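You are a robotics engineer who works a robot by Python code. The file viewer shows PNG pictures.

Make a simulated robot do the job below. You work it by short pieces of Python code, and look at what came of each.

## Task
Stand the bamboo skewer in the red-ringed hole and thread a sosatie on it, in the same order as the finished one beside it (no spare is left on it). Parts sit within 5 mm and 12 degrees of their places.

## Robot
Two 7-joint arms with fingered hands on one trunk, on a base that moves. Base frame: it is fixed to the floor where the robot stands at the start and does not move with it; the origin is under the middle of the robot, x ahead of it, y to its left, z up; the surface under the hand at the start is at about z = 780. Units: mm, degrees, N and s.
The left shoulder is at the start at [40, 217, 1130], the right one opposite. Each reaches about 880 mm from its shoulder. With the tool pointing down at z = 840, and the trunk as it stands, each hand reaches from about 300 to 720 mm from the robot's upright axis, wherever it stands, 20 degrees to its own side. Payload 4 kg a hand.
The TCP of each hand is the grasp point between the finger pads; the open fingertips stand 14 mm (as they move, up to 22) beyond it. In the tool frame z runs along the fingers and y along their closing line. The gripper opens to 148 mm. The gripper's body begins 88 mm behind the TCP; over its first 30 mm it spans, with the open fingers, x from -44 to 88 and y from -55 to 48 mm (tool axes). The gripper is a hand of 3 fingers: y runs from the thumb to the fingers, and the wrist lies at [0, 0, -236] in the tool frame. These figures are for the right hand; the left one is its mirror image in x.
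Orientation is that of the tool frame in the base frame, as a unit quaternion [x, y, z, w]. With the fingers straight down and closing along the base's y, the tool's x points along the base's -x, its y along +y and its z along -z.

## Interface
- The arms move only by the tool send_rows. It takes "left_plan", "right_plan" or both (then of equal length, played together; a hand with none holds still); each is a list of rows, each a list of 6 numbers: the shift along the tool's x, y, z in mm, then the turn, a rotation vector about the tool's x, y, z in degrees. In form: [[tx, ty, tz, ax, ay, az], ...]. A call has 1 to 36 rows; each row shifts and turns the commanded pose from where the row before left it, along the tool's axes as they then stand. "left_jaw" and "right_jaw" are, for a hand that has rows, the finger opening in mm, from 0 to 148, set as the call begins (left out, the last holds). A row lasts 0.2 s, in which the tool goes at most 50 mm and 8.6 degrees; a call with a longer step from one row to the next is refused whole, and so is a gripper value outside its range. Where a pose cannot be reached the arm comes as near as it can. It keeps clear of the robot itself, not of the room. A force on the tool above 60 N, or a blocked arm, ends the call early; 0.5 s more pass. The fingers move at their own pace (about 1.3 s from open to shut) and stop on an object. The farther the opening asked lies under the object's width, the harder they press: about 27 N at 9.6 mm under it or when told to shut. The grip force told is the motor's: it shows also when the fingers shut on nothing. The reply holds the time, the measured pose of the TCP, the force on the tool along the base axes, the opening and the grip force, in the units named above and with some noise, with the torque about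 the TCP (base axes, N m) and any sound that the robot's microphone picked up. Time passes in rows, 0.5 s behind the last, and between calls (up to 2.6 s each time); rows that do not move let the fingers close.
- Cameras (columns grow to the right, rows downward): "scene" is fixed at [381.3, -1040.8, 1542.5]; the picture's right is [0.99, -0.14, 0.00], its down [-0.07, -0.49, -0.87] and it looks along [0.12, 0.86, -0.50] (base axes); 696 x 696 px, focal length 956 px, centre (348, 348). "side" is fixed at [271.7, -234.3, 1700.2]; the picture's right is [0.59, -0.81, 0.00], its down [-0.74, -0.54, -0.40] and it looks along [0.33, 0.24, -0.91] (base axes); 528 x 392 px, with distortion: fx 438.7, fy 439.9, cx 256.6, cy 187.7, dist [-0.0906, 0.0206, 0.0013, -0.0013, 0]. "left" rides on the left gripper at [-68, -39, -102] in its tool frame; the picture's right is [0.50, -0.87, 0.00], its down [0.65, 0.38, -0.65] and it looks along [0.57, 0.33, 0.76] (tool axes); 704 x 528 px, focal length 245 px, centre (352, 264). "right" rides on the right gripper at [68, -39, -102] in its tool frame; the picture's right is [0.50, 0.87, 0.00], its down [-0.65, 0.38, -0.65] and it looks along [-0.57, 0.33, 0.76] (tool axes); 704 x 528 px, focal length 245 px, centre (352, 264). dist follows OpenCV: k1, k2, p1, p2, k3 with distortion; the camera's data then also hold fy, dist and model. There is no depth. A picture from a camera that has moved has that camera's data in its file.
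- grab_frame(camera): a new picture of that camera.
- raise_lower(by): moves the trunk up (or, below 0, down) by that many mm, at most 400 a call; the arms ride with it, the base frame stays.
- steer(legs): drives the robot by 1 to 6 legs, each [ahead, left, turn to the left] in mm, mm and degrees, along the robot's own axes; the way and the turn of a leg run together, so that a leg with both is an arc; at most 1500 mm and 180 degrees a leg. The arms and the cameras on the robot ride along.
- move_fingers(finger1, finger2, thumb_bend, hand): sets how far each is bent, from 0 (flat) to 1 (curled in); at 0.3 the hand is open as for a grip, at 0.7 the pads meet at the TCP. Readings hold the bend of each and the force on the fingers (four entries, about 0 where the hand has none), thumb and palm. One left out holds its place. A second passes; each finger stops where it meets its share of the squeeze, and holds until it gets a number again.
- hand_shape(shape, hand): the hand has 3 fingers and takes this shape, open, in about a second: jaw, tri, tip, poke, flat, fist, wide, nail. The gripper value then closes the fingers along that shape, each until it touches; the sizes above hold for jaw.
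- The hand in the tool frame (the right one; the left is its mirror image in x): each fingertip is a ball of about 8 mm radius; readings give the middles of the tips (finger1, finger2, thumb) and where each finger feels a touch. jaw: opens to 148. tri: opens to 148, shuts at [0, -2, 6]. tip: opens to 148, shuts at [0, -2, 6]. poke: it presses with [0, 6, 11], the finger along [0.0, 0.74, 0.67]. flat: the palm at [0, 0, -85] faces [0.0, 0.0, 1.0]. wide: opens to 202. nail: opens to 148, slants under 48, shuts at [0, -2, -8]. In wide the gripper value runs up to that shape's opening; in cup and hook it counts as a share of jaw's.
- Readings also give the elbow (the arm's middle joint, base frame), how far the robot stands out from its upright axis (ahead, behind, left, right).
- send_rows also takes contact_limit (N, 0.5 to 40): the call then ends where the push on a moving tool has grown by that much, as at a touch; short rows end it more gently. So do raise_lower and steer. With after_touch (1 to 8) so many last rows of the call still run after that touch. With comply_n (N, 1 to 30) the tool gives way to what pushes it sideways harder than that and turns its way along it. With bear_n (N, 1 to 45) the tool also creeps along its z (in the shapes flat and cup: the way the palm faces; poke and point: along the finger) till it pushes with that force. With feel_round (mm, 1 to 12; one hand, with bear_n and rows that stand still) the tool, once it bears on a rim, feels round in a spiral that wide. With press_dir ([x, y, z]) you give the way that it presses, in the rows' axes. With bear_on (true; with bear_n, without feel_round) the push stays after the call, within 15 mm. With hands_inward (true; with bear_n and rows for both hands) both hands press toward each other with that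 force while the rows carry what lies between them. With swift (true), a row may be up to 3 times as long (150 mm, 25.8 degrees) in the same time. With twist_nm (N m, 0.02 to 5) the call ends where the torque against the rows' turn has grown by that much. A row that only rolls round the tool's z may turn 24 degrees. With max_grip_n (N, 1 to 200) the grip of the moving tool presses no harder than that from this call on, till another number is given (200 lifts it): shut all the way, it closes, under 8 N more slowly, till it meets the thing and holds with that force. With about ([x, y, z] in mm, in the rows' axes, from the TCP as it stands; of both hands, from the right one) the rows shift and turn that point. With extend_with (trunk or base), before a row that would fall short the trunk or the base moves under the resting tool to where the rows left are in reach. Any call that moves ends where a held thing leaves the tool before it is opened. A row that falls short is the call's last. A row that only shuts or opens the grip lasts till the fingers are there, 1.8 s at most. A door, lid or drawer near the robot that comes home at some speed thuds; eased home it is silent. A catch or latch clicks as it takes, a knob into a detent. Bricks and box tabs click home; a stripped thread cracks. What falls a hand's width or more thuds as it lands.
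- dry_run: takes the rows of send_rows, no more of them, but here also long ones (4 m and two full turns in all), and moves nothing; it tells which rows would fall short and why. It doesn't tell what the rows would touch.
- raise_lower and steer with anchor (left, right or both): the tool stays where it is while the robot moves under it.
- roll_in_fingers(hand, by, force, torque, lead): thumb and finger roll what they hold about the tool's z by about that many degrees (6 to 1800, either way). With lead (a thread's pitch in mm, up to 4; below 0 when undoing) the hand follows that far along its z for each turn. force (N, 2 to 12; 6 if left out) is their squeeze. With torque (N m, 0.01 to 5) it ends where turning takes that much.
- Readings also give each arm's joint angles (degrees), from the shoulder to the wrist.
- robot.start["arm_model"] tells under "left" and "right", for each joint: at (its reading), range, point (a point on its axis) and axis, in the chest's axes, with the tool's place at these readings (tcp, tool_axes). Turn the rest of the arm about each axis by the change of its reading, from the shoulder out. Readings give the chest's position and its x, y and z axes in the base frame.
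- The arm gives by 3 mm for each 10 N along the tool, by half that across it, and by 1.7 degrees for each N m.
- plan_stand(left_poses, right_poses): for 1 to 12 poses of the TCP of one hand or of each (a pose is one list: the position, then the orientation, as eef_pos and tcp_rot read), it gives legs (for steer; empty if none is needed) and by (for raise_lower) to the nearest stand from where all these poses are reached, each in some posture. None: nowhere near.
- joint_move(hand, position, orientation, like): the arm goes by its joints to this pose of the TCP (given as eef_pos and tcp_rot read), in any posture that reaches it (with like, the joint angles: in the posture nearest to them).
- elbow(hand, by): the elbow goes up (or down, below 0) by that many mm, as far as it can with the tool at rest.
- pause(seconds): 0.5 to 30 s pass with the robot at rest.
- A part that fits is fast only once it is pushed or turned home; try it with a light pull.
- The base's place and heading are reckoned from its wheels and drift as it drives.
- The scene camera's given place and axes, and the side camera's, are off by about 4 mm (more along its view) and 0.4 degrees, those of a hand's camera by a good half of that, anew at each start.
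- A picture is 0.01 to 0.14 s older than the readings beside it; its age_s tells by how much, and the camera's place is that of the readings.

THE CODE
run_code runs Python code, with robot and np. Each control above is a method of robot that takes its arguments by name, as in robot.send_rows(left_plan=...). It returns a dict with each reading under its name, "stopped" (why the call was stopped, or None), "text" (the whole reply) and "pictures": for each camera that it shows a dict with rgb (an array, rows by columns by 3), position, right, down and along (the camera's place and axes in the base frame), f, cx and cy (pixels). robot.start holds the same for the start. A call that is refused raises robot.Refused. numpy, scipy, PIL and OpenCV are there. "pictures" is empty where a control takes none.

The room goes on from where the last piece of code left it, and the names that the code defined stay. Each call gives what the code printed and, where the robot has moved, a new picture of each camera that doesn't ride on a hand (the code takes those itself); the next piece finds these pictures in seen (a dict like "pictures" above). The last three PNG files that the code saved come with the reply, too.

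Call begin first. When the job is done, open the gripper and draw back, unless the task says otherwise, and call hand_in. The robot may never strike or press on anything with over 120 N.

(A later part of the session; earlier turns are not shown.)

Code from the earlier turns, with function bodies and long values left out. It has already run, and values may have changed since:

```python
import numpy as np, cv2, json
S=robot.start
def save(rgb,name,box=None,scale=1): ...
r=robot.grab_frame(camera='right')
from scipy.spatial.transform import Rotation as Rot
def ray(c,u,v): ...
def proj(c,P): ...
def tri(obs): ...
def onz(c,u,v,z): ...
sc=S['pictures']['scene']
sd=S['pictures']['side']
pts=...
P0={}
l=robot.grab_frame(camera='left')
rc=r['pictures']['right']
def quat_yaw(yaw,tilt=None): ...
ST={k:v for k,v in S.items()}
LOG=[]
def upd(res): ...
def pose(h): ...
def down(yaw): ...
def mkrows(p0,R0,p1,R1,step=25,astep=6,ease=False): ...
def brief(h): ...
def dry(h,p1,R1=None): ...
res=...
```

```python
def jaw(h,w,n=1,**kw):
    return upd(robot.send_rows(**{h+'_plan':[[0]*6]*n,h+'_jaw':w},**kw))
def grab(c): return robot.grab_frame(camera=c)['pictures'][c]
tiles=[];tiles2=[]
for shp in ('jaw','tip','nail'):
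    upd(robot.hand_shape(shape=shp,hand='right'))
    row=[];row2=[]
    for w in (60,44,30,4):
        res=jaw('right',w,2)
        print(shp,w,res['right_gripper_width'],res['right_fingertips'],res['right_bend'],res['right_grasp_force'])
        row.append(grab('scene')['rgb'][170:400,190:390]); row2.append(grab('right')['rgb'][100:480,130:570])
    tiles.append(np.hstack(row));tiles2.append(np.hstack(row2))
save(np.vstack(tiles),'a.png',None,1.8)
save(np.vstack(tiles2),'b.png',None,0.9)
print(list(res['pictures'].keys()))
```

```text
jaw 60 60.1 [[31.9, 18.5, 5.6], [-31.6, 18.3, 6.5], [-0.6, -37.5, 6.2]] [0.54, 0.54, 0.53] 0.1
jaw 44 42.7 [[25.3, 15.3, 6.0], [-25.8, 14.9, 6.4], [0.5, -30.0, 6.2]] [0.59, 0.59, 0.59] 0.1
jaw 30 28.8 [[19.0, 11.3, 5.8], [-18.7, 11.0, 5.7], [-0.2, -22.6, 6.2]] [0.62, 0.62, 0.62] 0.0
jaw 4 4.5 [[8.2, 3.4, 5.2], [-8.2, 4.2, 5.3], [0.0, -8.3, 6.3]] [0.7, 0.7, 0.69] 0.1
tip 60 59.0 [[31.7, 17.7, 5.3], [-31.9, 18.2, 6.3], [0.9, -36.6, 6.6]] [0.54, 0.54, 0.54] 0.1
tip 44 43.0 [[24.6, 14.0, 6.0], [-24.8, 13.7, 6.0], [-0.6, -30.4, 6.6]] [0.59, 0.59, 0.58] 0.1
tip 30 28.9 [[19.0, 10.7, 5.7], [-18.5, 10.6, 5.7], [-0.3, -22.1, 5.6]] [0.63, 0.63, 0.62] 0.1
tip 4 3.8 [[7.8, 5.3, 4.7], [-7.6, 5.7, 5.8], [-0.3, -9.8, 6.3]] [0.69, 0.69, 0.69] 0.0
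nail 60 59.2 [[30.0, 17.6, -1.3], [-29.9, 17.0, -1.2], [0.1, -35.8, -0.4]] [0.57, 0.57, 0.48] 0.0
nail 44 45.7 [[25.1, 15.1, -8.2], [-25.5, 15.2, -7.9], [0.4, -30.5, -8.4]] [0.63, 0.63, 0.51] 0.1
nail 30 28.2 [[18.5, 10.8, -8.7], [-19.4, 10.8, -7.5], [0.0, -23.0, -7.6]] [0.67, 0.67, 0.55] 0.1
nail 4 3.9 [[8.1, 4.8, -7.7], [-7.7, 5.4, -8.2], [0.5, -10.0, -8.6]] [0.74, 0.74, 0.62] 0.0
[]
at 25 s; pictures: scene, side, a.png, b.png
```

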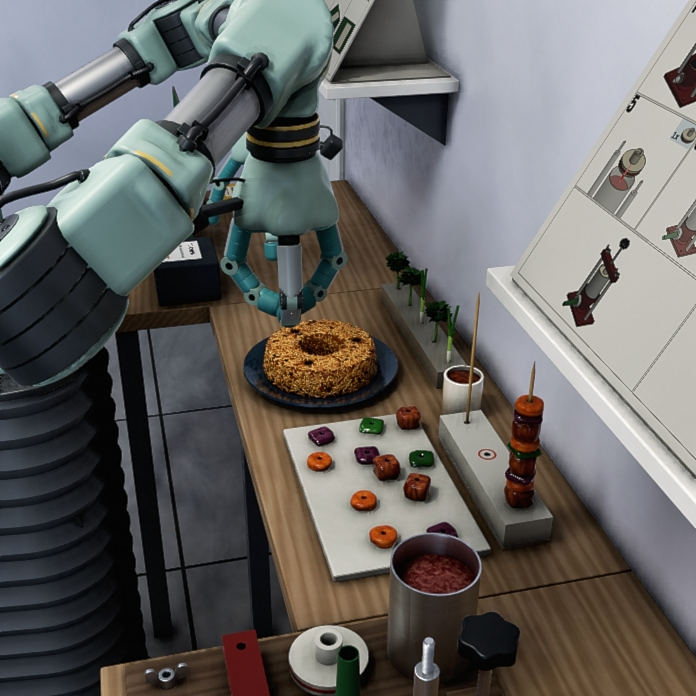

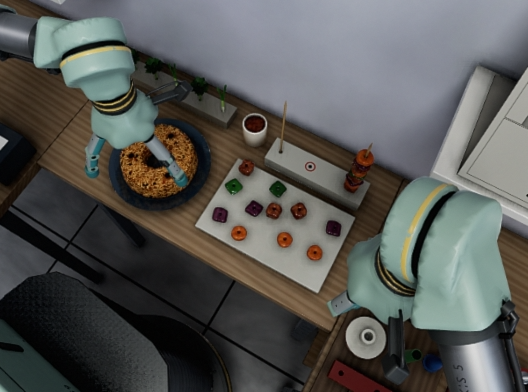

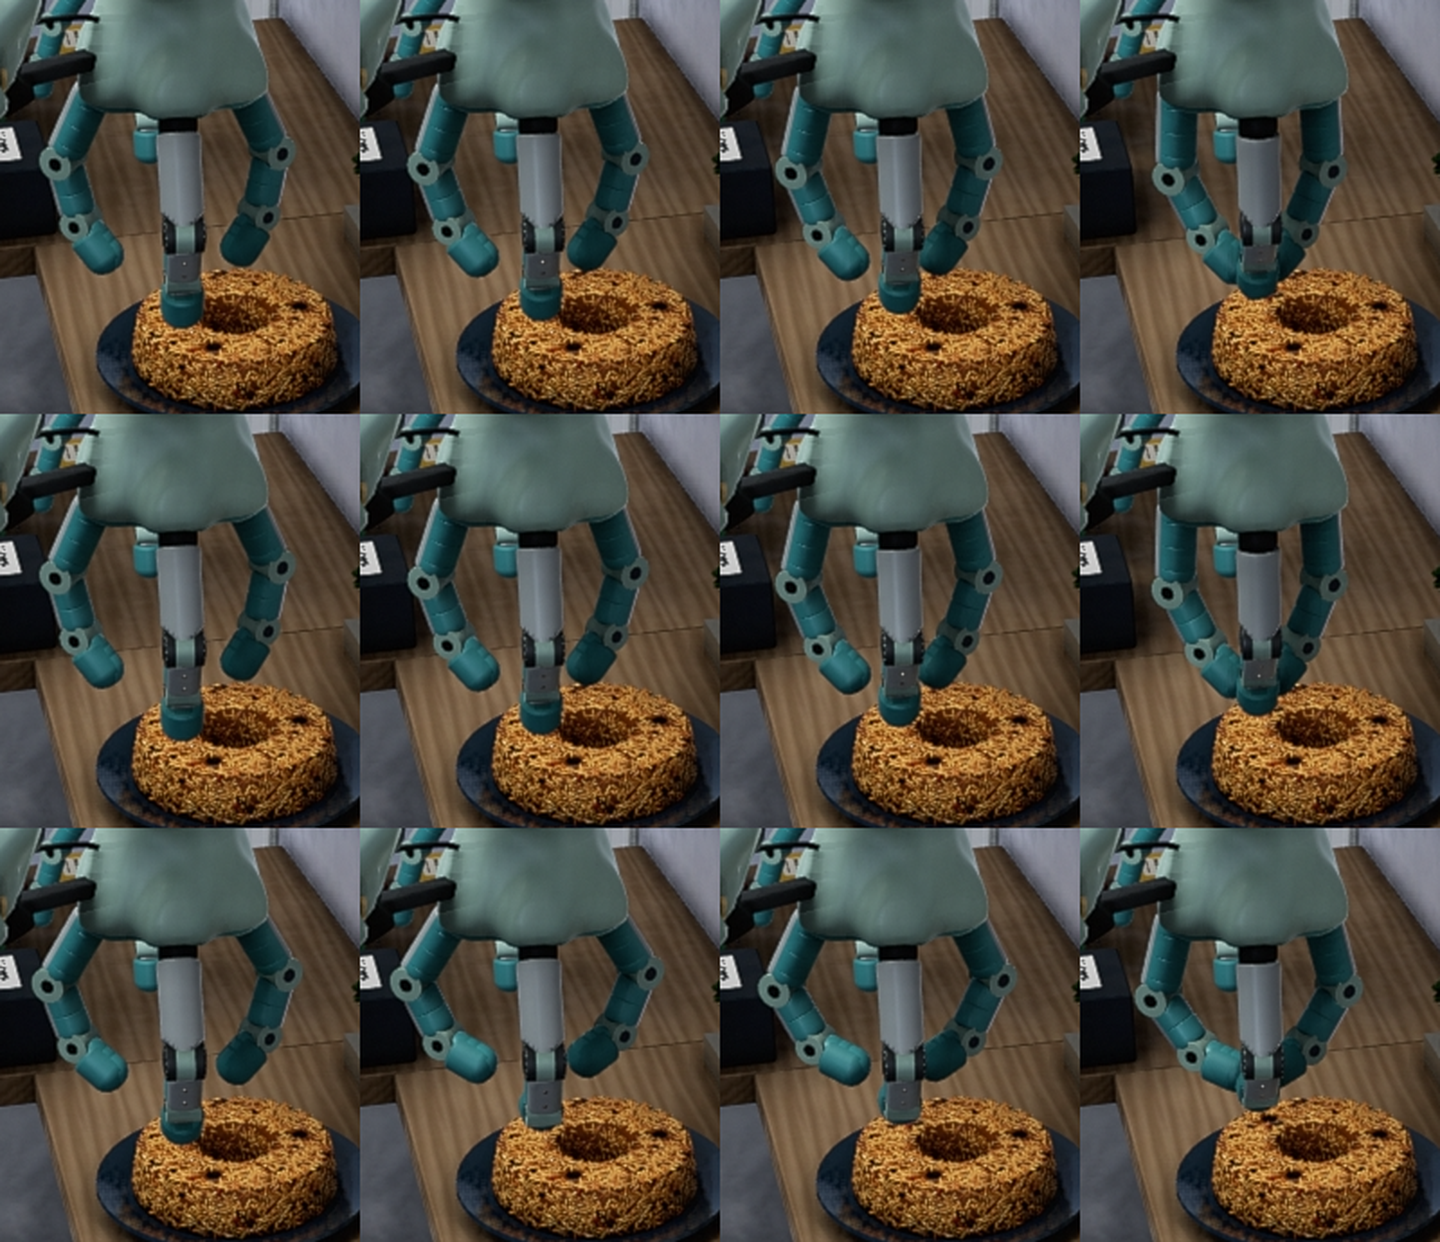

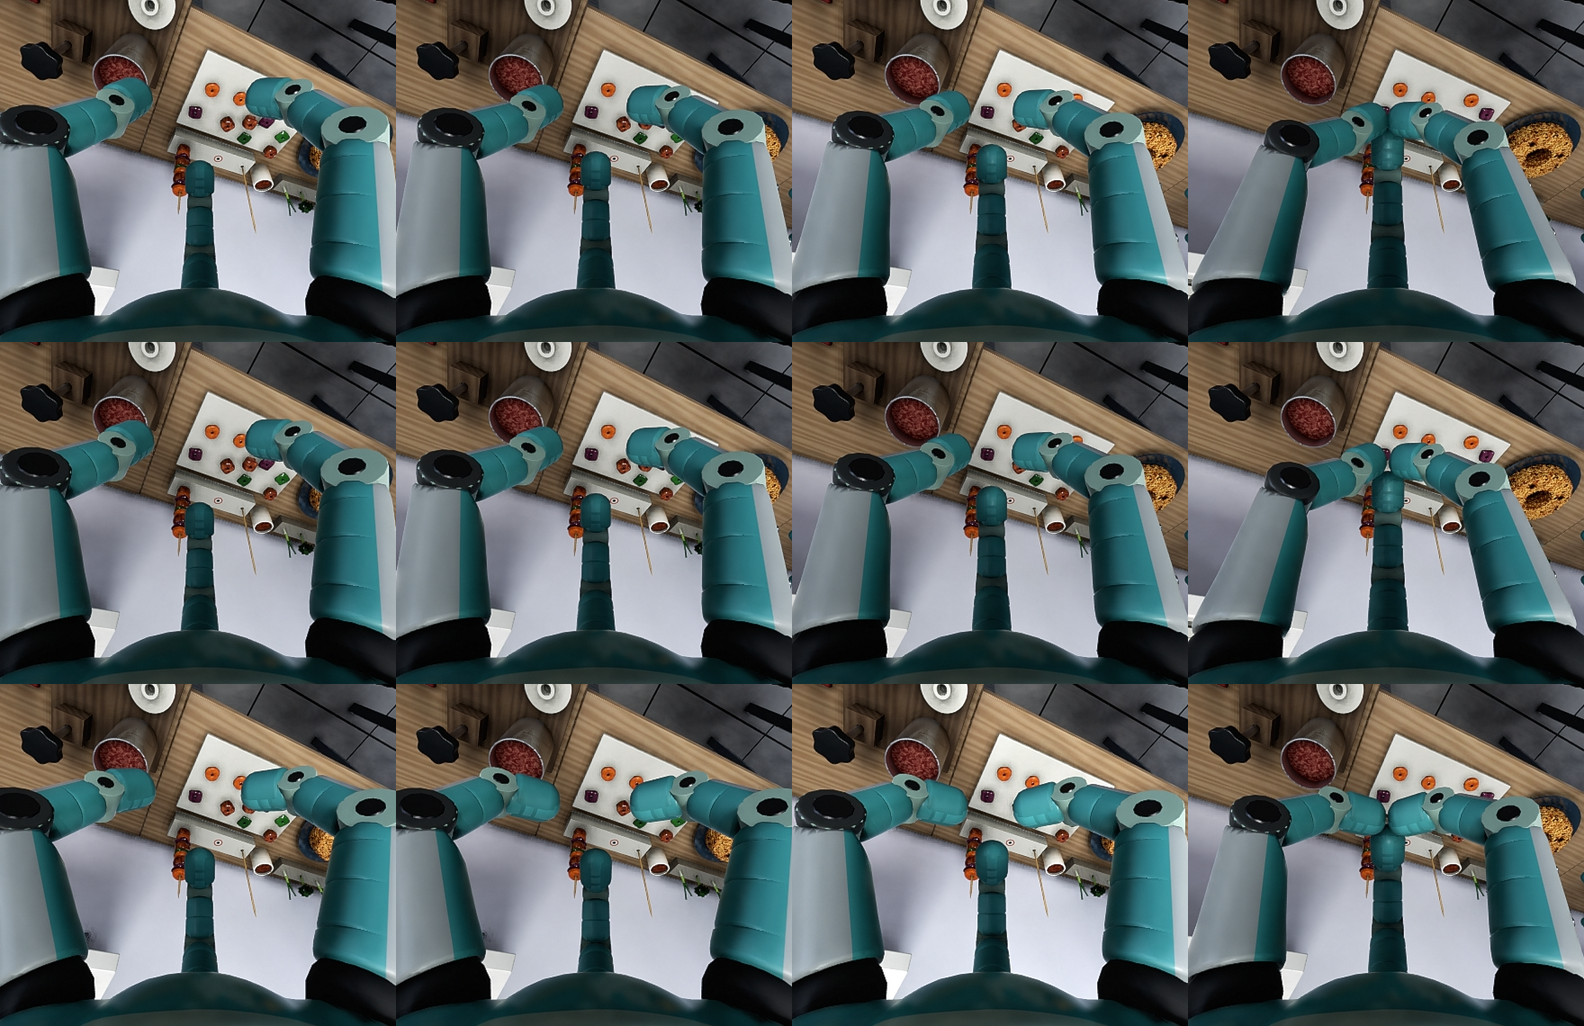

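```python
def go(h,p1,R1=None,step=25,astep=5,jawv=None,tail=1,ease=True,**kw):
    p0,R0=pose(h); R1=R0 if R1 is None else R1
    rows=mkrows(p0,R0,p1,R1,step,astep,ease)+[[0]*6]*tail
    res=None
    while rows:
        part,rows=rows[:36],rows[36:]
        a={h+'_plan':part}
        if jawv is not None: a[h+'_jaw']=jawv; jawv=None
        res=upd(robot.send_rows(**a,**kw))
        if res['stopped']: break
    return res
upd(robot.hand_shape(shape='jaw',hand='right')); jaw('right',30)
res=go('right',[280,-300,1170]); brief('right'); print(ST['right_elbow'])
res=upd(robot.steer(legs=[[0,0,-15]])); print(res['text'])
```

```text
right t 30.7 p [ 280.7 -300.3 1171.6] rpy [0.11 0.   0.  ] F [0.3, 0.8, 0.0] w 29.3 g 0.2 ff [0.0, 0.0, 0.0, 0.1, 0.0, 0.1]
[169.4, -523.2, 1281.3]
time: 32.1
left_eef_pos: [452.1, -1.0, 1071.4]
left_tcp_rot: [0.131, 0.991, 0.001, 0.0]
left_force: [0.2, 0.3, -0.2]
left_moment: [-0.03, -0.01, 0.03]
left_gripper_width: 147.7
left_grasp_force: 0.0
left_shape: jaw
left_bend: [0.3, 0.3, 0.3]
left_finger forces: [0.0, 0.1, 0.1, 0.0, 0.0, 0.1]
left_fingertips: [[-71.7, 41.3, 6.8], [70.4, 40.9, 6.0], [0.1, -82.1, 6.1]]
left_joint angles: [114.6, 30.4, -90.2, 105.1, -106.3, 118.5, -54.0]
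left_elbow: [426.2, 273.7, 1270.2]
right_eef_pos: [195.4, -361.6, 1171.6]
right_tcp_rot: [0.129, 0.992, 0.0, -0.001]
right_force: [0.0, 0.2, -0.5]
right_moment: [-0.01, 0.05, -0.01]
right_gripper_width: 29.3
right_grasp_force: 0.1
right_shape: jaw
right_bend: [0.62, 0.62, 0.62]
right_finger forces: [0.0, 0.0, 0.0, 0.0, 0.1, 0.1]
right_fingertips: [[19.4, 10.4, 6.2], [-18.7, 11.0, 6.1], [-0.2, -22.9, 6.1]]
right_joint angles: [139.0, 61.7, -89.1, 121.3, -105.1, 148.5, 99.0]
right_elbow: [29.1, -550.2, 1282.6]
trunk travel left (down, up): [-301.0, 205.0]
robot x, y, heading: [0.0, 0.3, -15.2]
stands out: [533.0, 276.0, 435.0, 590.0]
chest position: [3.6, -1.1, 1130.3]
chest axes: [[0.9664, -0.2571, -0.0039], [0.2571, 0.9664, 0.0001], [0.0038, -0.0011, 1.0]]
at 32 s; pictures: scene, side
```

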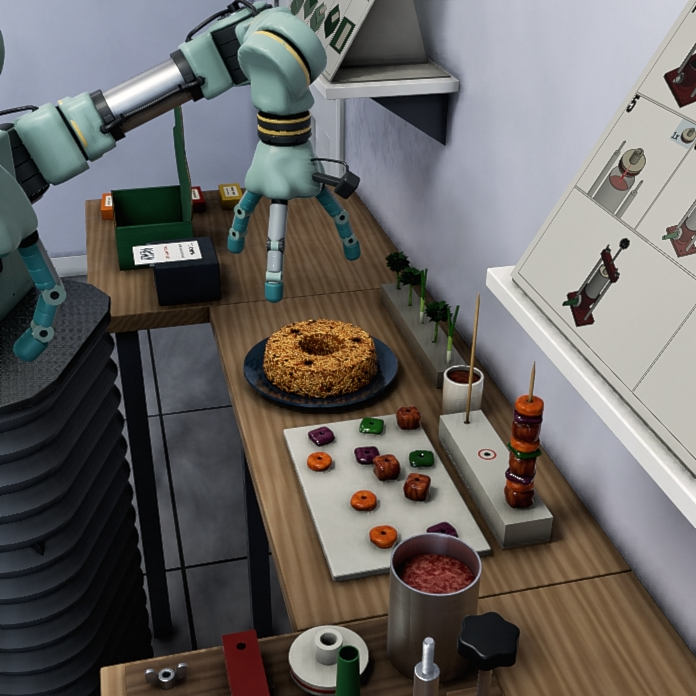

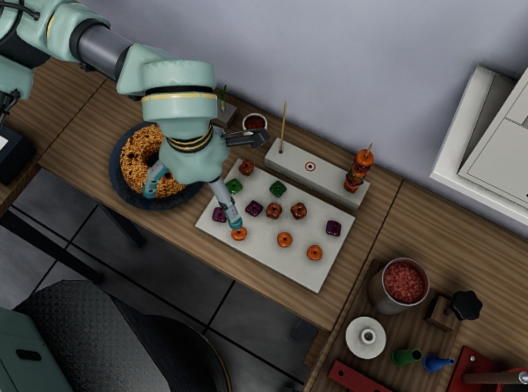

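```python
res=upd(robot.steer(legs=[[100,0,0]],contact_limit=15)); print(res['robot x, y, heading'],res['left_elbow']); brief('left'); brief('right')
jaw('left',60)
p,R=pose('left')
res=go('left',[540,-30,1075],down(80),astep=7); brief('left'); print(ST['left_joint angles'],ST['left_elbow'])
res=go('left',[540,-30,1075],down(180),astep=7); brief('left'); print(ST['left_joint angles'],ST['left_elbow'])
c=grab('left'); save(c['rgb'],'a.png',None,1.6)
```

```text
[96.9, -29.0, -14.7] [524.1, 249.8, 1266.1]
left t 34.6 p [ 549.4  -26.4 1071.1] rpy [  0.1    0.13 -15.06] F [-0.5, 0.5, 0.2] w 147.7 g 0.0 ff [0.0, 0.0, 0.0, 0.0, 0.0, 0.0]
right t 34.6 p [ 292.1 -389.3 1172.1] rpy [  0.08   0.24 -14.82] F [0.1, -0.3, 0.4] w 29.3 g 0.0 ff [0.0, 0.0, 0.0, 0.0, 0.0, 0.1]
left t 42.3 p [ 540.7  -30.7 1075. ] rpy [ 0.26 -0.22 80.1 ] F [0.4, 0.0, -0.2] w 60.5 g 0.0 ff [0.0, 0.1, 0.0, 0.1, 0.0, 0.0]
[108.6, 29.3, -80.5, 105.8, -115.4, 129.3, 38.8] [533.3, 241.3, 1240.0]
left t 47.1 p [ 540.4  -29.8 1076. ] rpy [  -0.     -0.11 -179.89] F [0.2, 0.2, -0.5] w 60.5 g 0.0 ff [0.0, 0.1, 0.0, 0.1, 0.0, 0.1]
[101.6, 28.0, -70.4, 106.2, -128.3, 142.8, 131.9] [543.1, 230.9, 1208.7]
at 47 s; pictures: scene, side, a.png
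```

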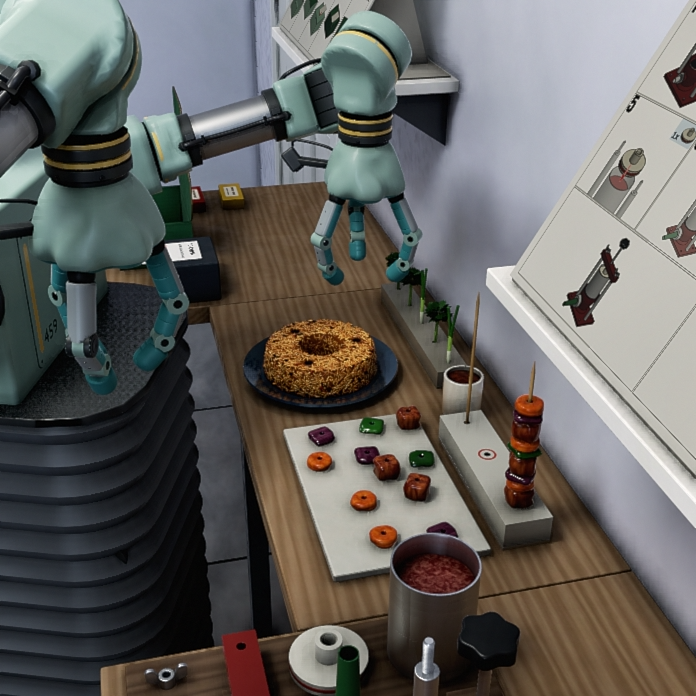

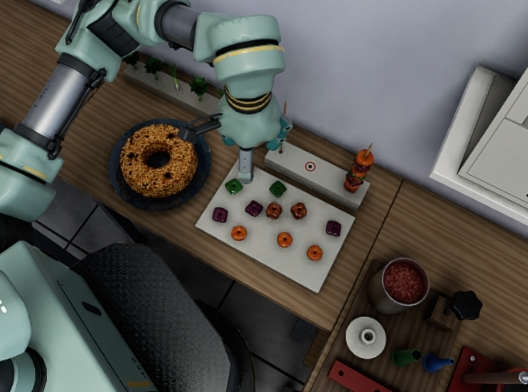

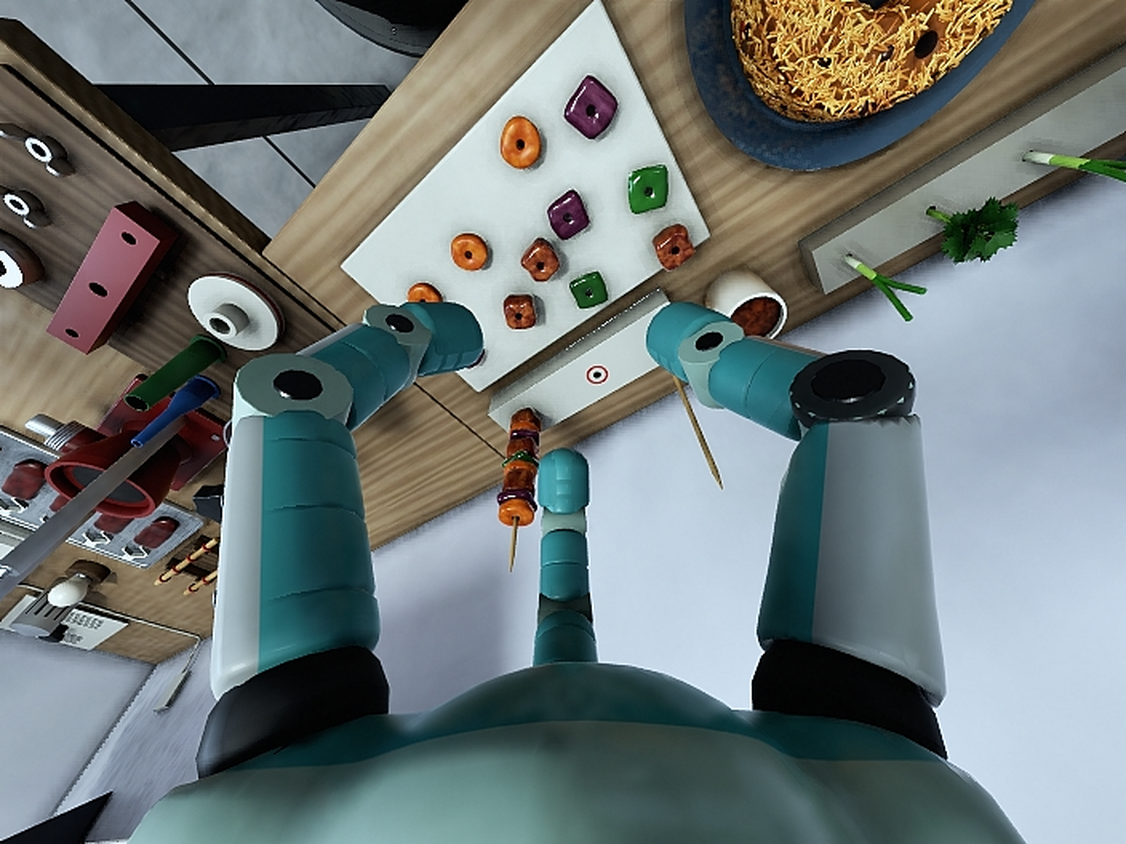

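```python
import pickle
RCAM={'left':np.array([-68,-39,-102.]),'right':np.array([68,-39,-102.])}
def snap(h='left',n=1):
    cs=[grab(h) for i in range(n)]
    c=dict(cs[0])
    c['rgb']=np.mean([x['rgb'].astype(float) for x in cs],axis=0).round().astype(np.uint8)
    for k in ('position','right','down','along'): c[k]=np.mean([x[k] for x in cs],axis=0)
    c['tcp']=pose(h)[0]; c['R']=pose(h)[1]; c['hand']=h
    return c
V=[]
jaw('left',100)
plan=[([540,-30,1075],180),([620,-40,1060],180),([670,-60,1060],180),([660,-60,1060],150),([620,-100,1060],120),([560,-80,1000],120),([560,-60,920],150),([570,-20,900],180),([560,-110,900],205),([560,-140,960],205)]
for p,y in plan:
    res=go('left',p,down(y),step=25,astep=6,tail=2,contact_limit=None) if False else go('left',p,down(y),step=25,astep=6,tail=2)
    if res['stopped']: break
    upd(robot.pause(seconds=0.5))
    V.append(snap('left',2)); brief('left'); print('   ',ST['left_joint angles'],ST['left_elbow'],ST['chest position'])
save(np.vstack([np.hstack([v['rgb'] for v in V[i:i+3]]) for i in (0,3,6)]),'a.png',None,0.8)
```

```text
left t 49.3 p [ 538.9  -29.3 1075. ] rpy [   0.11    0.34 -180.  ] F [-0.3, 0.2, -0.1] w 97.9 g 0.0 ff [0.0, 0.0, 0.2, 0.1, 0.1, 0.1]
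    [101.5, 28.0, -70.4, 106.7, -128.6, 142.7, 132.4] [544.5, 230.6, 1208.5] [100.3, -26.7, 1129.4]
left t 51.5 p [ 620.4  -40.  1059.6] rpy [   0.      0.23 -180.  ] F [0.6, -0.6, 0.4] w 97.9 g 0.0 ff [0.1, 0.0, 0.1, 0.0, 0.0, 0.0]
    [102.4, 26.0, -77.9, 89.4, -130.5, 136.7, 119.5] [547.2, 216.9, 1211.7] [100.5, -26.8, 1129.4]
left t 53.5 p [ 670.6  -61.8 1059.8] rpy [  0.23  -0.46 179.88] F [0.8, 0.6, -0.8] w 97.9 g 0.1 ff [0.0, 0.0, 0.0, 0.1, 0.0, 0.0]
    [103.7, 20.3, -82.0, 72.5, -130.3, 133.6, 109.9] [544.7, 181.5, 1217.8] [100.6, -27.0, 1129.4]
left t 56.3 p [ 661.4  -59.9 1059.4] rpy [ -0.14   0.08 149.98] F [-0.9, -0.4, -0.9] w 97.9 g 0.1 ff [0.0, 0.0, 0.0, 0.0, 0.1, 0.0]
    [105.9, 21.4, -85.6, 76.2, -124.7, 129.5, 85.0] [544.1, 186.5, 1230.0] [100.6, -26.9, 1129.4]
left t 58.8 p [ 618.3  -99.2 1060.3] rpy [  0.     0.   120.25] F [-0.3, -0.8, 0.5] w 97.9 g 0.1 ff [0.0, 0.0, 0.1, 0.0, 0.0, 0.0]
    [107.3, 17.6, -86.2, 81.2, -119.6, 126.2, 66.3] [541.4, 162.5, 1236.5] [100.5, -27.1, 1129.4]
left t 61.1 p [559.5 -80.  998.2] rpy [ -0.1   -0.06 119.9 ] F [-0.1, -0.2, 0.4] w 97.9 g 0.0 ff [0.1, 0.0, 0.0, 0.0, 0.1, 0.1]
    [98.1, 22.9, -81.2, 102.1, -123.8, 124.5, 81.8] [551.7, 197.6, 1184.8] [100.4, -26.9, 1129.2]
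left t 63.9 p [560.9 -60.6 921.9] rpy [  0.42  -0.24 149.87] F [1.0, -0.6, 0.2] w 97.9 g 0.0 ff [0.0, 0.1, 0.1, 0.0, 0.1, 0.1]
    [86.2, 26.5, -79.1, 107.4, -133.3, 123.4, 112.4] [553.4, 218.3, 1114.5] [100.4, -26.8, 1129.2]
left t 66.7 p [570.8 -18.9 899.2] rpy [   0.11    0.11 -180.  ] F [0.4, -0.6, 0.2] w 97.9 g 0.2 ff [0.0, 0.0, 0.0, 0.1, 0.0, 0.0]
    [80.4, 32.5, -75.3, 110.9, -139.6, 126.9, 136.7] [544.7, 256.9, 1083.2] [100.4, -26.6, 1129.2]
left t 69.3 p [ 558.3 -110.2  900.9] rpy [  -0.24    0.52 -154.82] F [0.1, 0.7, 0.1] w 97.9 g 0.0 ff [0.0, 0.1, 0.0, 0.1, 0.0, 0.0]
    [79.3, 17.3, -73.6, 101.0, -147.3, 133.0, 162.2] [551.8, 162.1, 1069.3] [100.9, -28.1, 1129.1]
left t 71.3 p [ 561.7 -139.5  958.6] rpy [  -0.02   -0.11 -155.18] F [-1.1, -0.5, 0.1] w 97.9 g 0.0 ff [0.1, 0.0, 0.0, 0.0, 0.0, 0.0]
    [86.5, 12.6, -72.4, 94.3, -143.4, 136.1, 159.4] [555.4, 129.7, 1117.7] [100.9, -28.2, 1129.1]
at 71 s; pictures: scene, side, a.png
```

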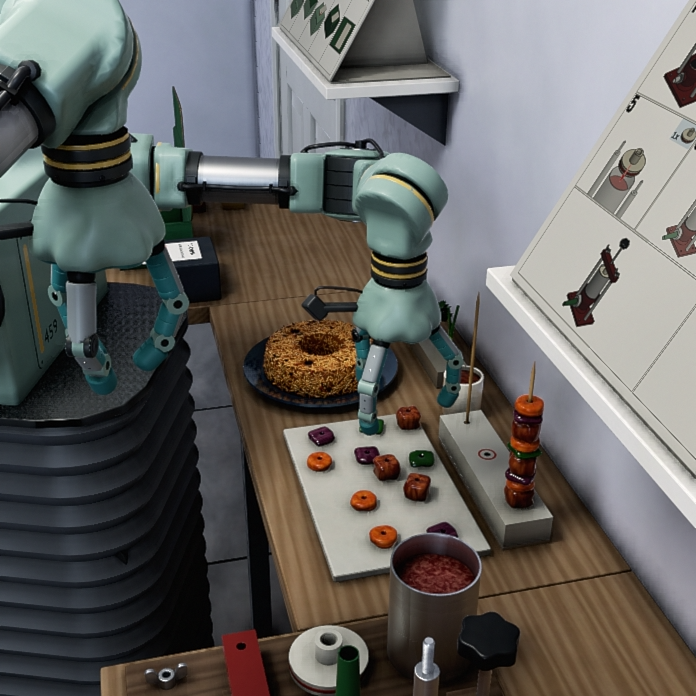

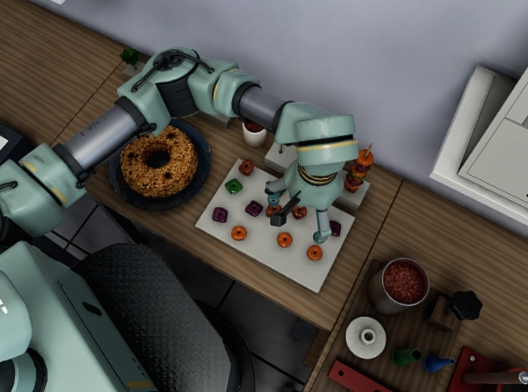

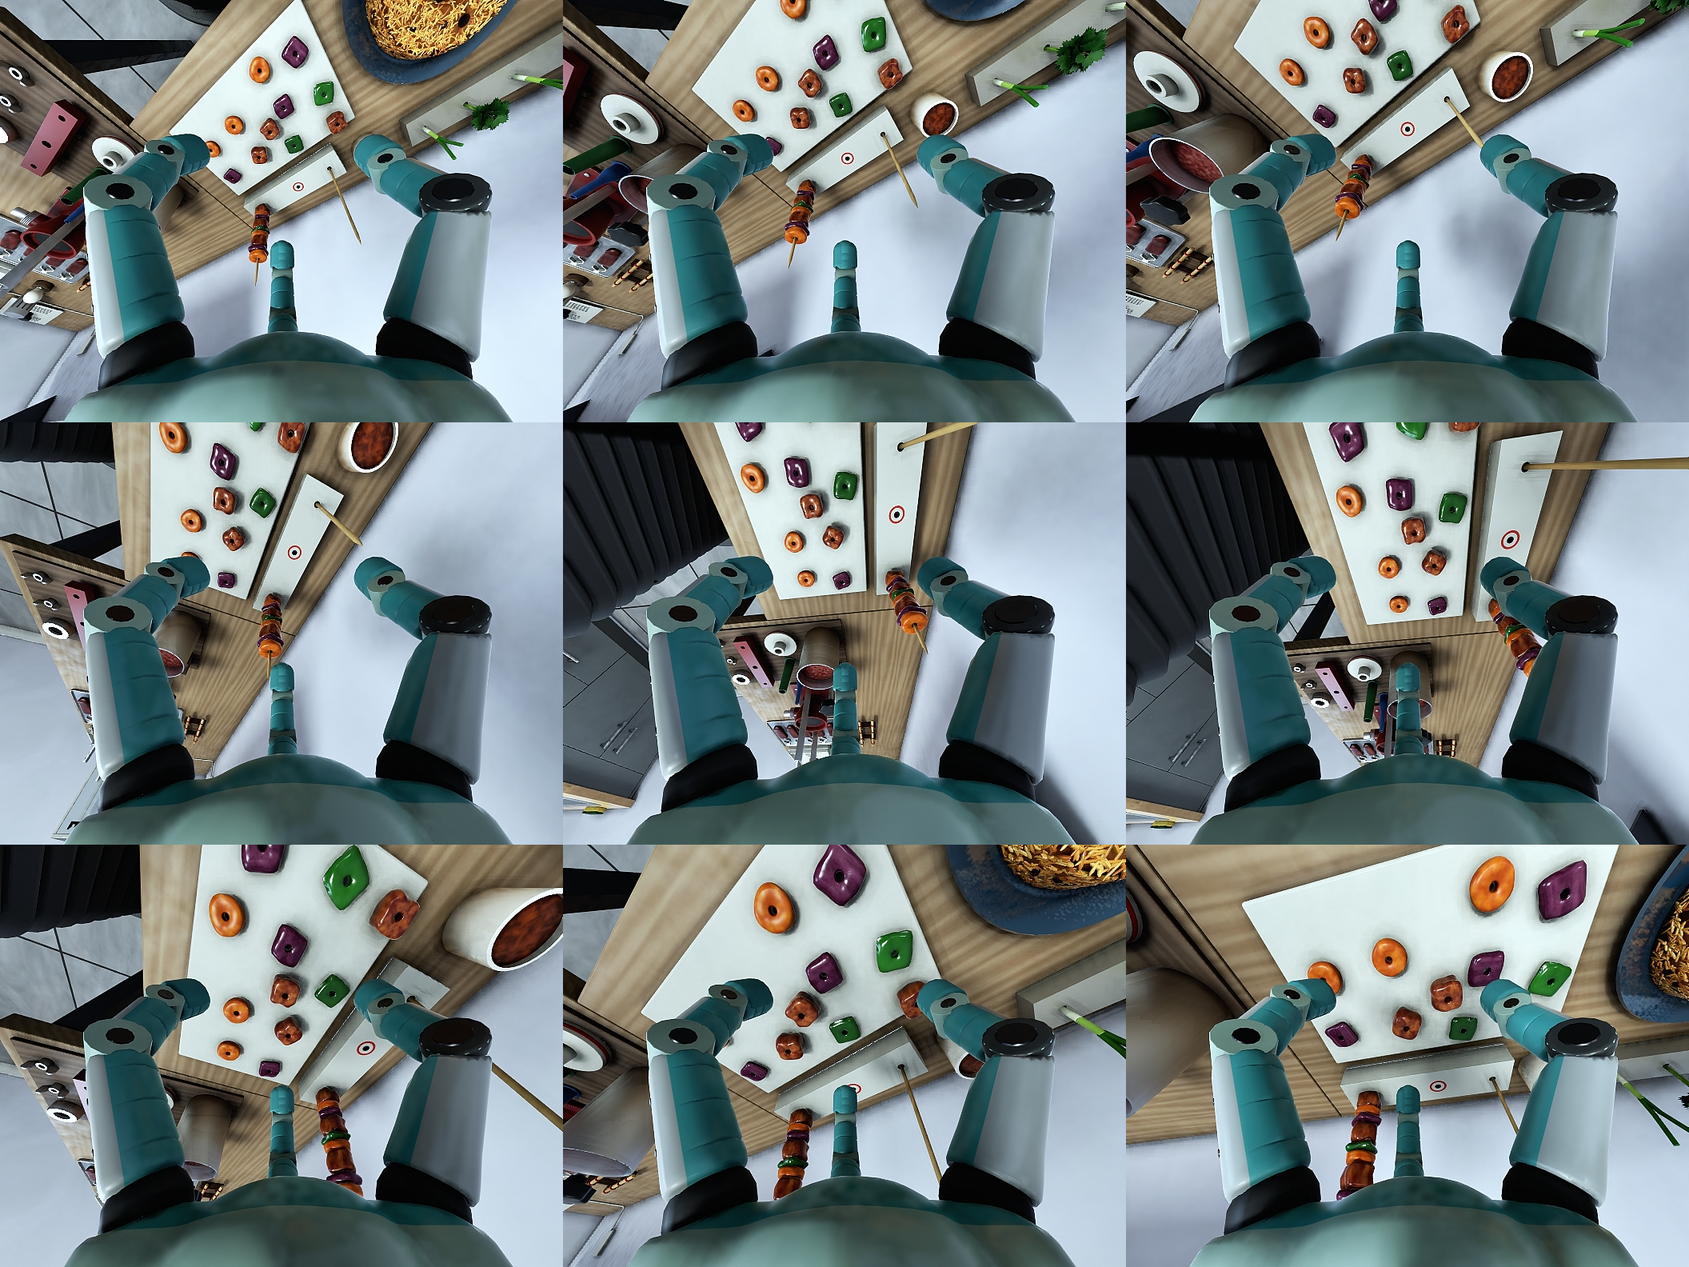

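```python
from scipy import ndimage as ndi
from scipy.optimize import least_squares
from PIL import ImageDraw
def ortho(c,ctr,z,half=25,res=0.25):
    # top-down resample on plane z ; image right = -y, image down = -x
    n=int(2*half/res); g=(np.arange(n)-(n-1)/2)*res
    X=ctr[0]-g[:,None]+0*g[None,:]; Y=ctr[1]-g[None,:]+0*g[:,None]
    uv=proj(c,np.stack([X.ravel(),Y.ravel(),np.full(n*n,z)],1)).astype(np.float32)-PIXOFF
    return cv2.remap(c['rgb'],uv[:,0].reshape(n,n),uv[:,1].reshape(n,n),cv2.INTER_CUBIC),X,Y
PIXOFF=np.float32(0.5)
names=['red','o1','o2','o3','m1','m2','m3','g1','g2','p1','p2','p3']
sheet=np.vstack([np.hstack([ortho(v,P0[k],P0[k][2],28,0.4)[0] for k in names]) for v in V])
save(sheet,'a.png')
save(V[8]['rgb'],'b.png',(150,0,600,450),2.5)
```

```text
at 71 s; pictures: a.png, b.png
```

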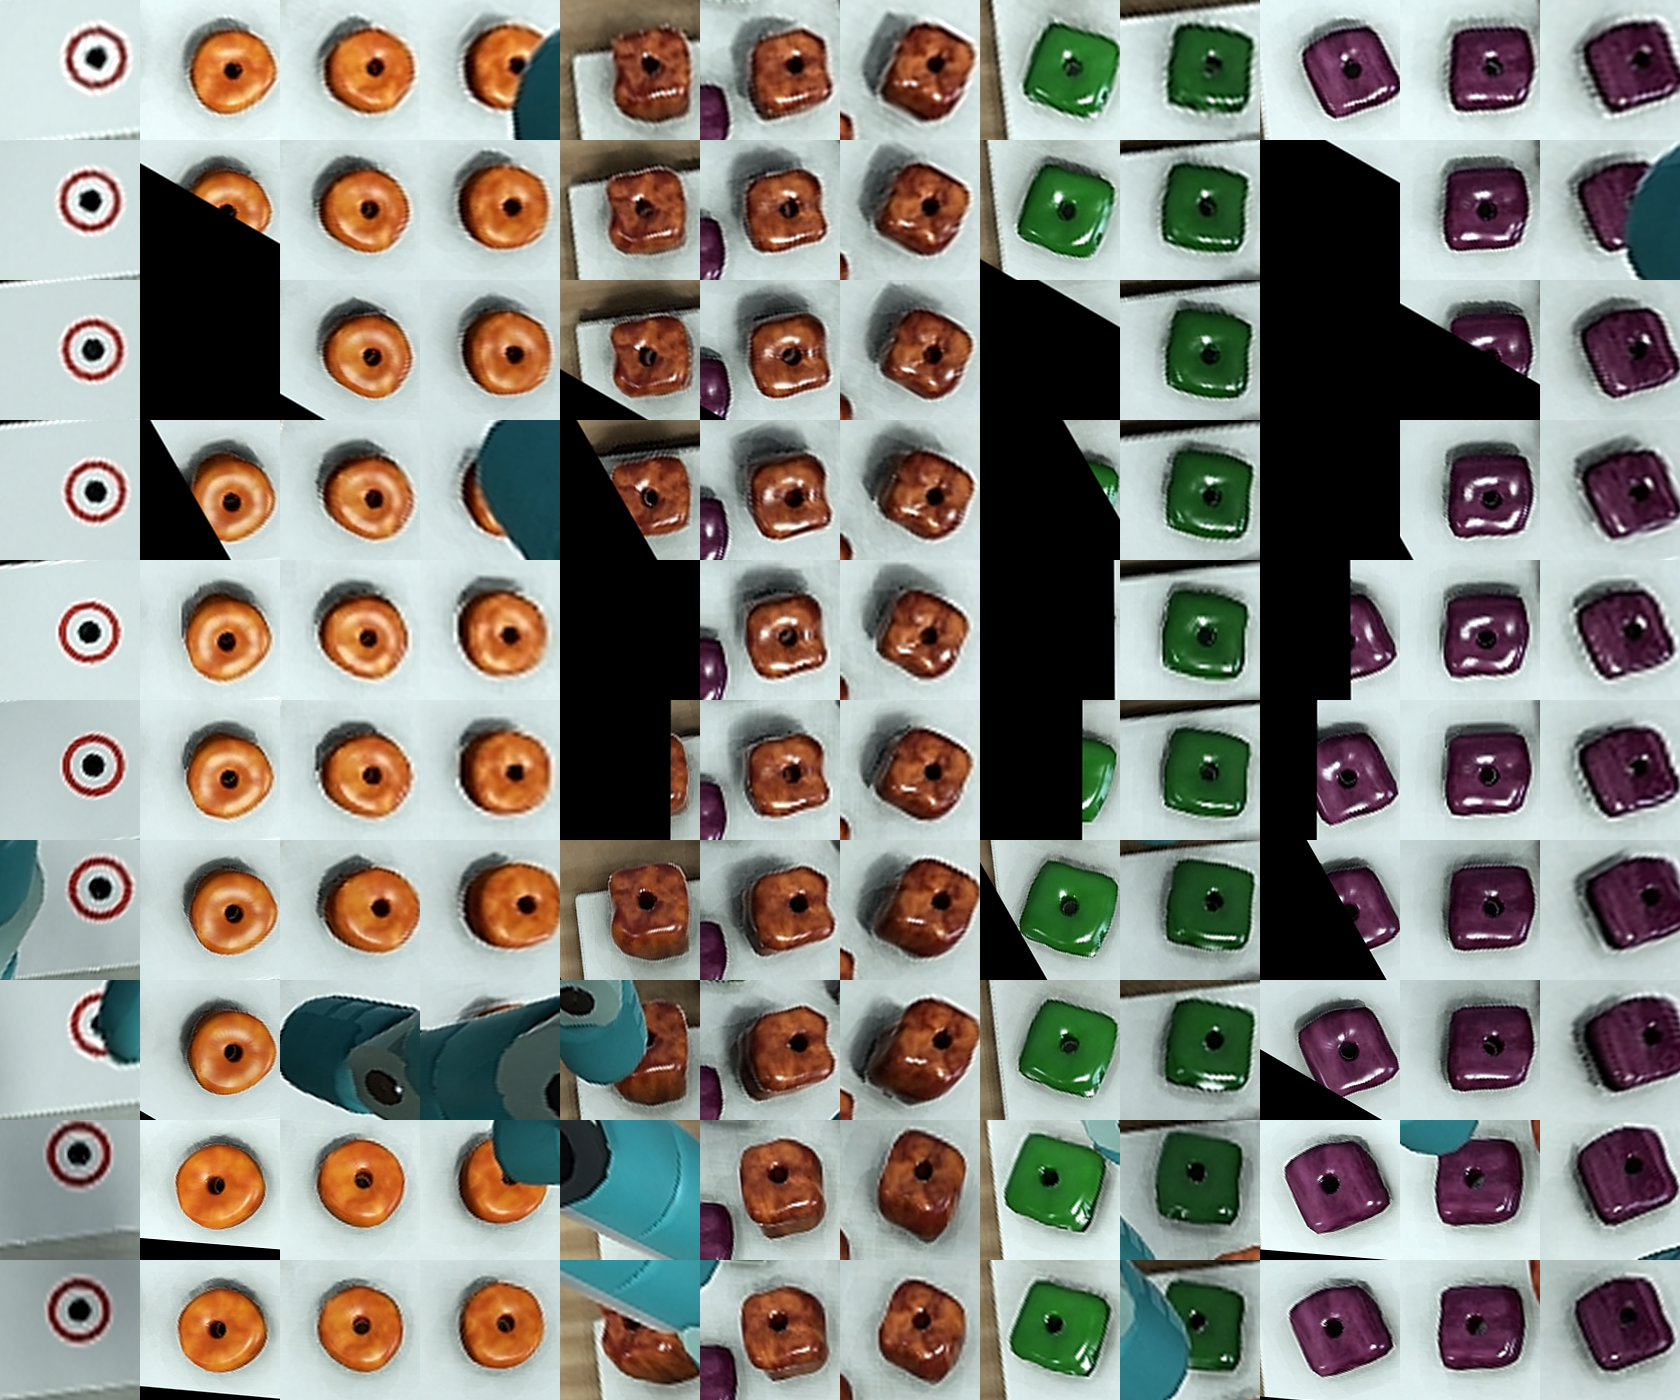

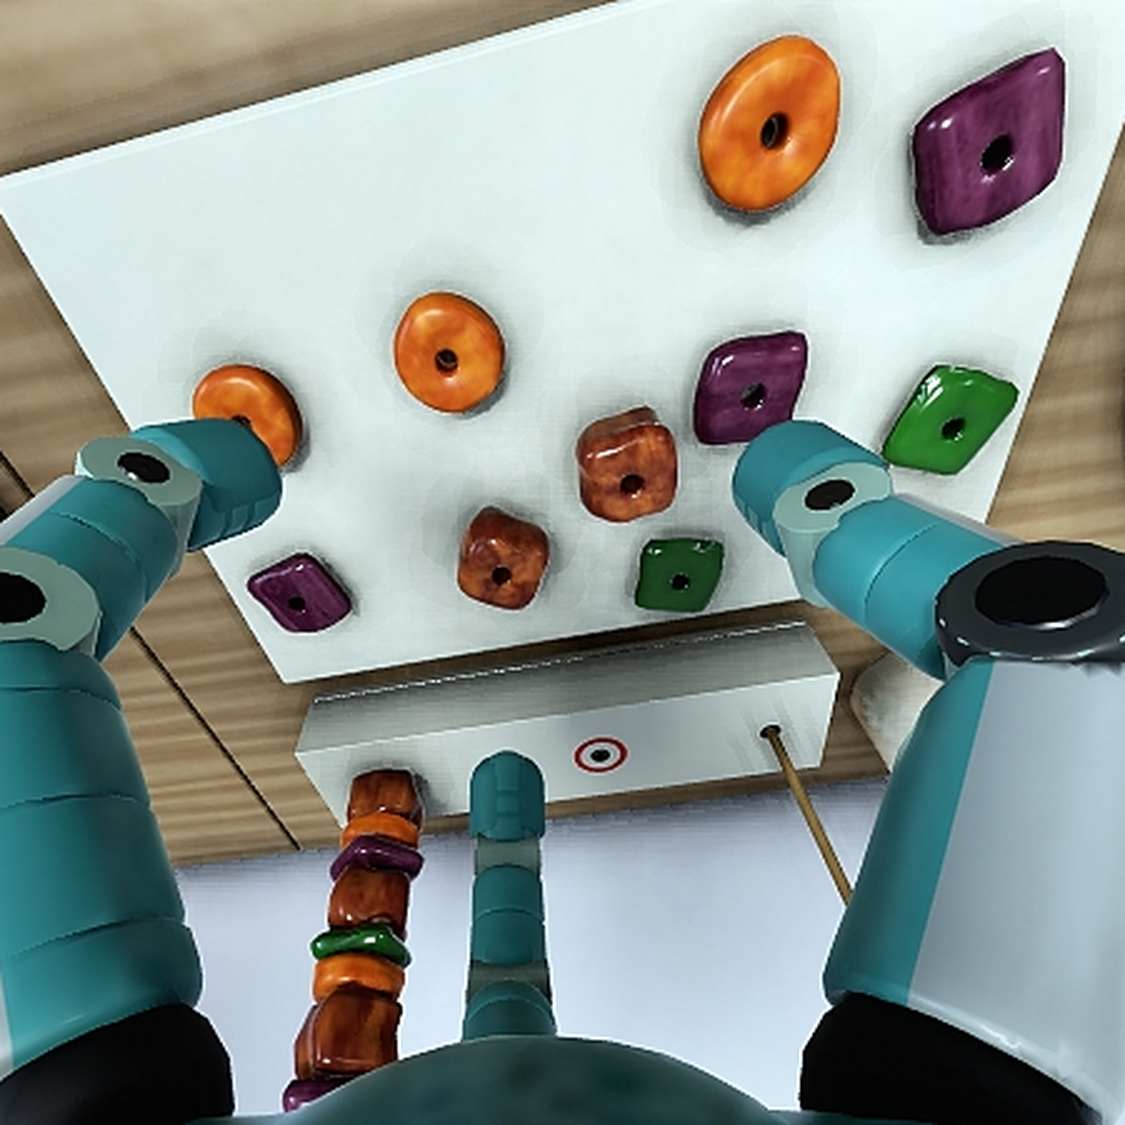

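```python
def findhole(c,ctr,z,search=7,rad=3.4,res=0.2):
    im,X,Y=ortho(c,ctr,z,search+9,res)
    g=im.astype(float).max(2)
    n=int(7/res); yy,xx=np.mgrid[-n:n+1,-n:n+1]*res; rr=np.hypot(xx,yy)
    kin=np.clip((rad-rr)/0.6+0.5,0,1); kout=np.clip((rr-rad-0.6)/0.6+0.5,0,1)*np.clip((rad+2.4-rr)/0.6+0.5,0,1)
    gl=np.log(np.minimum(g,np.median(g[np.hypot(X-ctr[0],Y-ctr[1])<11]))+20)
    a=cv2.filter2D(gl,-1,kin/kin.sum()); b=cv2.filter2D(gl,-1,kout/kout.sum())
    s=b-a; s[np.hypot(X-ctr[0],Y-ctr[1])>search]=-9
    i,j=np.unravel_index(np.argmax(s),s.shape)
    P=np.array([X[i,j],Y[i,j],z])
    return P,s[i,j],proj(c,P)
bad={(0,'o3'),(1,'o1'),(1,'p1'),(1,'p3'),(2,'o1'),(2,'g1'),(2,'p1'),(2,'p2'),(3,'o3'),(3,'g1'),(3,'p1'),(4,'m1'),(4,'g1'),(4,'p1'),(5,'m1'),(5,'g1'),(6,'p1'),(7,'red'),(7,'o2'),(7,'o3'),(7,'m1'),(8,'o3'),(8,'m1'),(9,'m1'),(9,'g2')}
OBS=[]
for i,v in enumerate(V):
    for k in names:
        if (i,k) in bad: continue
        P,s,uv=findhole(v,P0[k]+[2,-8,0],P0[k][2],rad=4.2 if k=='red' else 3.4)
        OBS.append((i,k,uv,s))
def cal(c,x):
    # x: dpos(3, camera axes), drot(3, deg, camera axes), df
    M=np.array([c['right'],c['down'],c['along']]).T
    U,_,Wt=np.linalg.svd(M); M=U@Wt
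    M2=M@Rot.from_rotvec(np.radians(x[3:6])).as_matrix()
    d=dict(c); d['position']=np.array(c['position'])+M@x[:3]; d['right'],d['down'],d['along']=M2.T
    if len(x)>6: d['f']=c['f']*(1+x[6]/100)
    return d
def resid(x,usef):
    cx=x[:7].copy()
    if not usef: cx[6]=0
    cs=[cal(v,cx) for v in V]; Pn=dict(zip(names,x[7:].reshape(-1,3)))
    rs=[(proj(cs[i],Pn[k])-uv)/0.3 for i,k,uv,s in OBS]
    return np.concatenate(rs+[x[:3]/2.5,x[3:6]/0.3,x[6:7]/1])
x0=np.concatenate([np.zeros(7)]+[P0[k]+[2,-8,0] for k in names])
for usef in (True,False):
    sol=least_squares(resid,x0,args=(usef,),loss='soft_l1')
    e=sol.fun[:-7].reshape(-1,2)*0.3
    print('cam',sol.x[:7],'rms px',np.sqrt((e**2).mean()), 'sd',np.sqrt(np.diag(np.linalg.inv(sol.jac.T@sol.jac)))[:10])
for i in range(len(V)):
    m=[j for j,o in enumerate(OBS) if o[0]==i]; print(i,e[m].mean(0),e[m].std(0))
PP=dict(zip(names,sol.x[7:].reshape(-1,3)))
for k in names: print(k,PP[k],PP[k]-P0[k])
CALL=sol.x[:6].copy()
```

```text
cam [-1.12  2.11 -3.71 -0.14  0.28  0.18 -0.1 ] rms px 0.6765880366414706 sd [0.33 2.64 3.07 0.1  0.08 0.05 0.35 0.34 0.28 4.07]
cam [-1.12  2.18 -3.85 -0.12  0.28  0.18  0.  ] rms px 0.6764465022120029 sd [0.33 2.68 3.1  0.06 0.08 0.05 1.   0.34 0.27 4.14]
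0 [ 0.3 -0.1] [0.12 0.2 ]
1 [-1.54 -0.11] [0.12 0.22]
2 [0.23 0.08] [0.1  0.16]
3 [ 0.03 -0.38] [0.15 0.1 ]
4 [-0.26  0.34] [0.11 0.16]
5 [0.4 0.1] [0.1 0.2]
6 [-0.13 -0.44] [0.12 0.27]
7 [0.1  1.38] [0.16 0.35]
8 [-0.1  -0.29] [0.38 1.69]
9 [-0.08  0.63] [0.3  0.33]
red [698.94 -77.8  825.51] [-2.61 -6.08 16.28]
o1 [487.2  -36.66 808.91] [ 0.11 -6.39 15.54]
o2 [ 532.41 -124.31  810.36] [ 0.13 -4.39 15.87]
o3 [ 545.32 -192.39  809.52] [ 0.49 -3.85 14.15]
m1 [618.42  39.81 823.49] [-2.75 -8.18 17.97]
m2 [569.96 -69.72 823.49] [-0.97 -5.97 16.81]
m3 [ 600.44 -113.93  823.51] [-1.43 -4.97 16.18]
g1 [567.98  38.02 805.69] [-1.21 -8.46 15.62]
g2 [619.83 -45.79 808.79] [-2.06 -6.14 16.48]
p1 [495.9   20.65 806.98] [-0.39 -7.72 15.59]
p2 [550.75 -30.4  809.92] [-0.78 -6.39 17.44]
p3 [ 615.62 -196.61  808.3 ] [ 0.1  -4.36 15.27]
at 71 s; pictures: none, as the robot has not moved
```

```python
def tooladj(c,y):
    # y: shift (base mm) of the TCP and rotation (base, deg) about the TCP
    Rr=Rot.from_rotvec(np.radians(y[3:6])); d=dict(c)
    d['position']=c['tcp']+y[:3]+Rr.apply(np.array(c['position'])-c['tcp'])
    for k in ('right','down','along'): d[k]=Rr.apply(c[k])
    return d
nV=len(V)
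def resid2(x):
    ys=x[6+36:].reshape(-1,6)
    cs=[tooladj(cal(v,x[:6]),y) for v,y in zip(V,ys)]; Pn=dict(zip(names,x[6:42].reshape(-1,3)))
    rs=[(proj(cs[i],Pn[k])-uv)/0.15 for i,k,uv,s in OBS]
    return np.concatenate(rs+[x[:3]/2.0,x[3:6]/0.25,(ys/np.array([1,1,1,.25,.25,.25])).ravel()])
x0=np.concatenate([CALL]+[PP[k] for k in names]+[np.zeros(6*nV)])
sol=least_squares(resid2,x0,loss='soft_l1')
e=sol.fun[:2*len(OBS)].reshape(-1,2)*0.15
print('cam',sol.x[:6],'rms',np.sqrt((e**2).mean()))
for j,o in enumerate(OBS):
    if np.abs(e[j]).max()>0.6: print('out',o[:2],e[j])
print(sol.x[42:].reshape(-1,6))
PP=dict(zip(names,sol.x[6:42].reshape(-1,3)))
for k in names: print(k,PP[k])
for i in range(5):
    c=grab('left'); print(c['position'],np.array(c['along'])*100,np.array(c['right'])*100,c['age_s'], findhole(cal(c,CALL),PP['red'],PP['red'][2],rad=4.2)[0])
```

```text
cam [-0.18 -0.27 -0.39 -0.06  0.13  0.07] rms 0.3267557938860688
out (6, 'p3') [0.03 0.77]
out (8, 'red') [0.12 4.19]
[[ 0.41  0.2  -0.63  0.1   0.02  0.02]
 [-0.1  -0.96 -0.78 -0.1   0.21 -0.11]
 [ 0.43  0.3   0.2   0.05  0.05 -0.04]
 [ 0.28  0.31 -0.28  0.06  0.07  0.03]
 [-0.25 -0.39  0.5   0.03 -0.02 -0.04]
 [ 0.17  0.05  0.12 -0.02 -0.07 -0.01]
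 [-0.9   0.29 -0.44  0.01 -0.16 -0.04]
 [ 0.15  0.54  0.48 -0.55 -0.11  0.1 ]
 [-1.68 -1.12  0.25  0.42 -0.44  0.08]
 [ 0.59  0.23  0.41 -0.06  0.09  0.03]]
red [698.67 -77.73 821.51]
o1 [487.11 -36.64 804.77]
o2 [ 532.1  -124.37  805.74]
o3 [ 545.15 -192.08  806.14]
m1 [618.43  40.09 818.24]
m2 [569.86 -69.65 819.09]
m3 [ 600.33 -113.86  819.36]
g1 [567.65  37.83 802.4 ]
g2 [619.64 -45.64 804.48]
p1 [496.17  20.55 803.24]
p2 [550.56 -30.38 805.42]
p3 [ 615.35 -196.28  804.86]
[ 483.4 -132.5 1060.9] [ 64.85  -5.96 -75.89] [ 8.99 99.59 -0.12] 0.016 [702.57 -76.63 821.51]
[ 483.4 -132.5 1060.9] [ 64.85  -5.96 -75.89] [ 8.99 99.59 -0.12] 0.016 [702.57 -76.63 821.51]
[ 483.4 -132.5 1060.9] [ 64.85  -5.96 -75.89] [ 8.99 99.59 -0.12] 0.016 [702.57 -76.63 821.51]
[ 483.4 -132.5 1060.9] [ 64.85  -5.96 -75.89] [ 8.99 99.59 -0.12] 0.016 [702.57 -76.63 821.51]
[ 483.4 -132.5 1060.9] [ 64.85  -5.96 -75.89] [ 8.99 99.59 -0.12] 0.016 [702.57 -76.63 821.51]
at 71 s; pictures: none, as the robot has not moved
```

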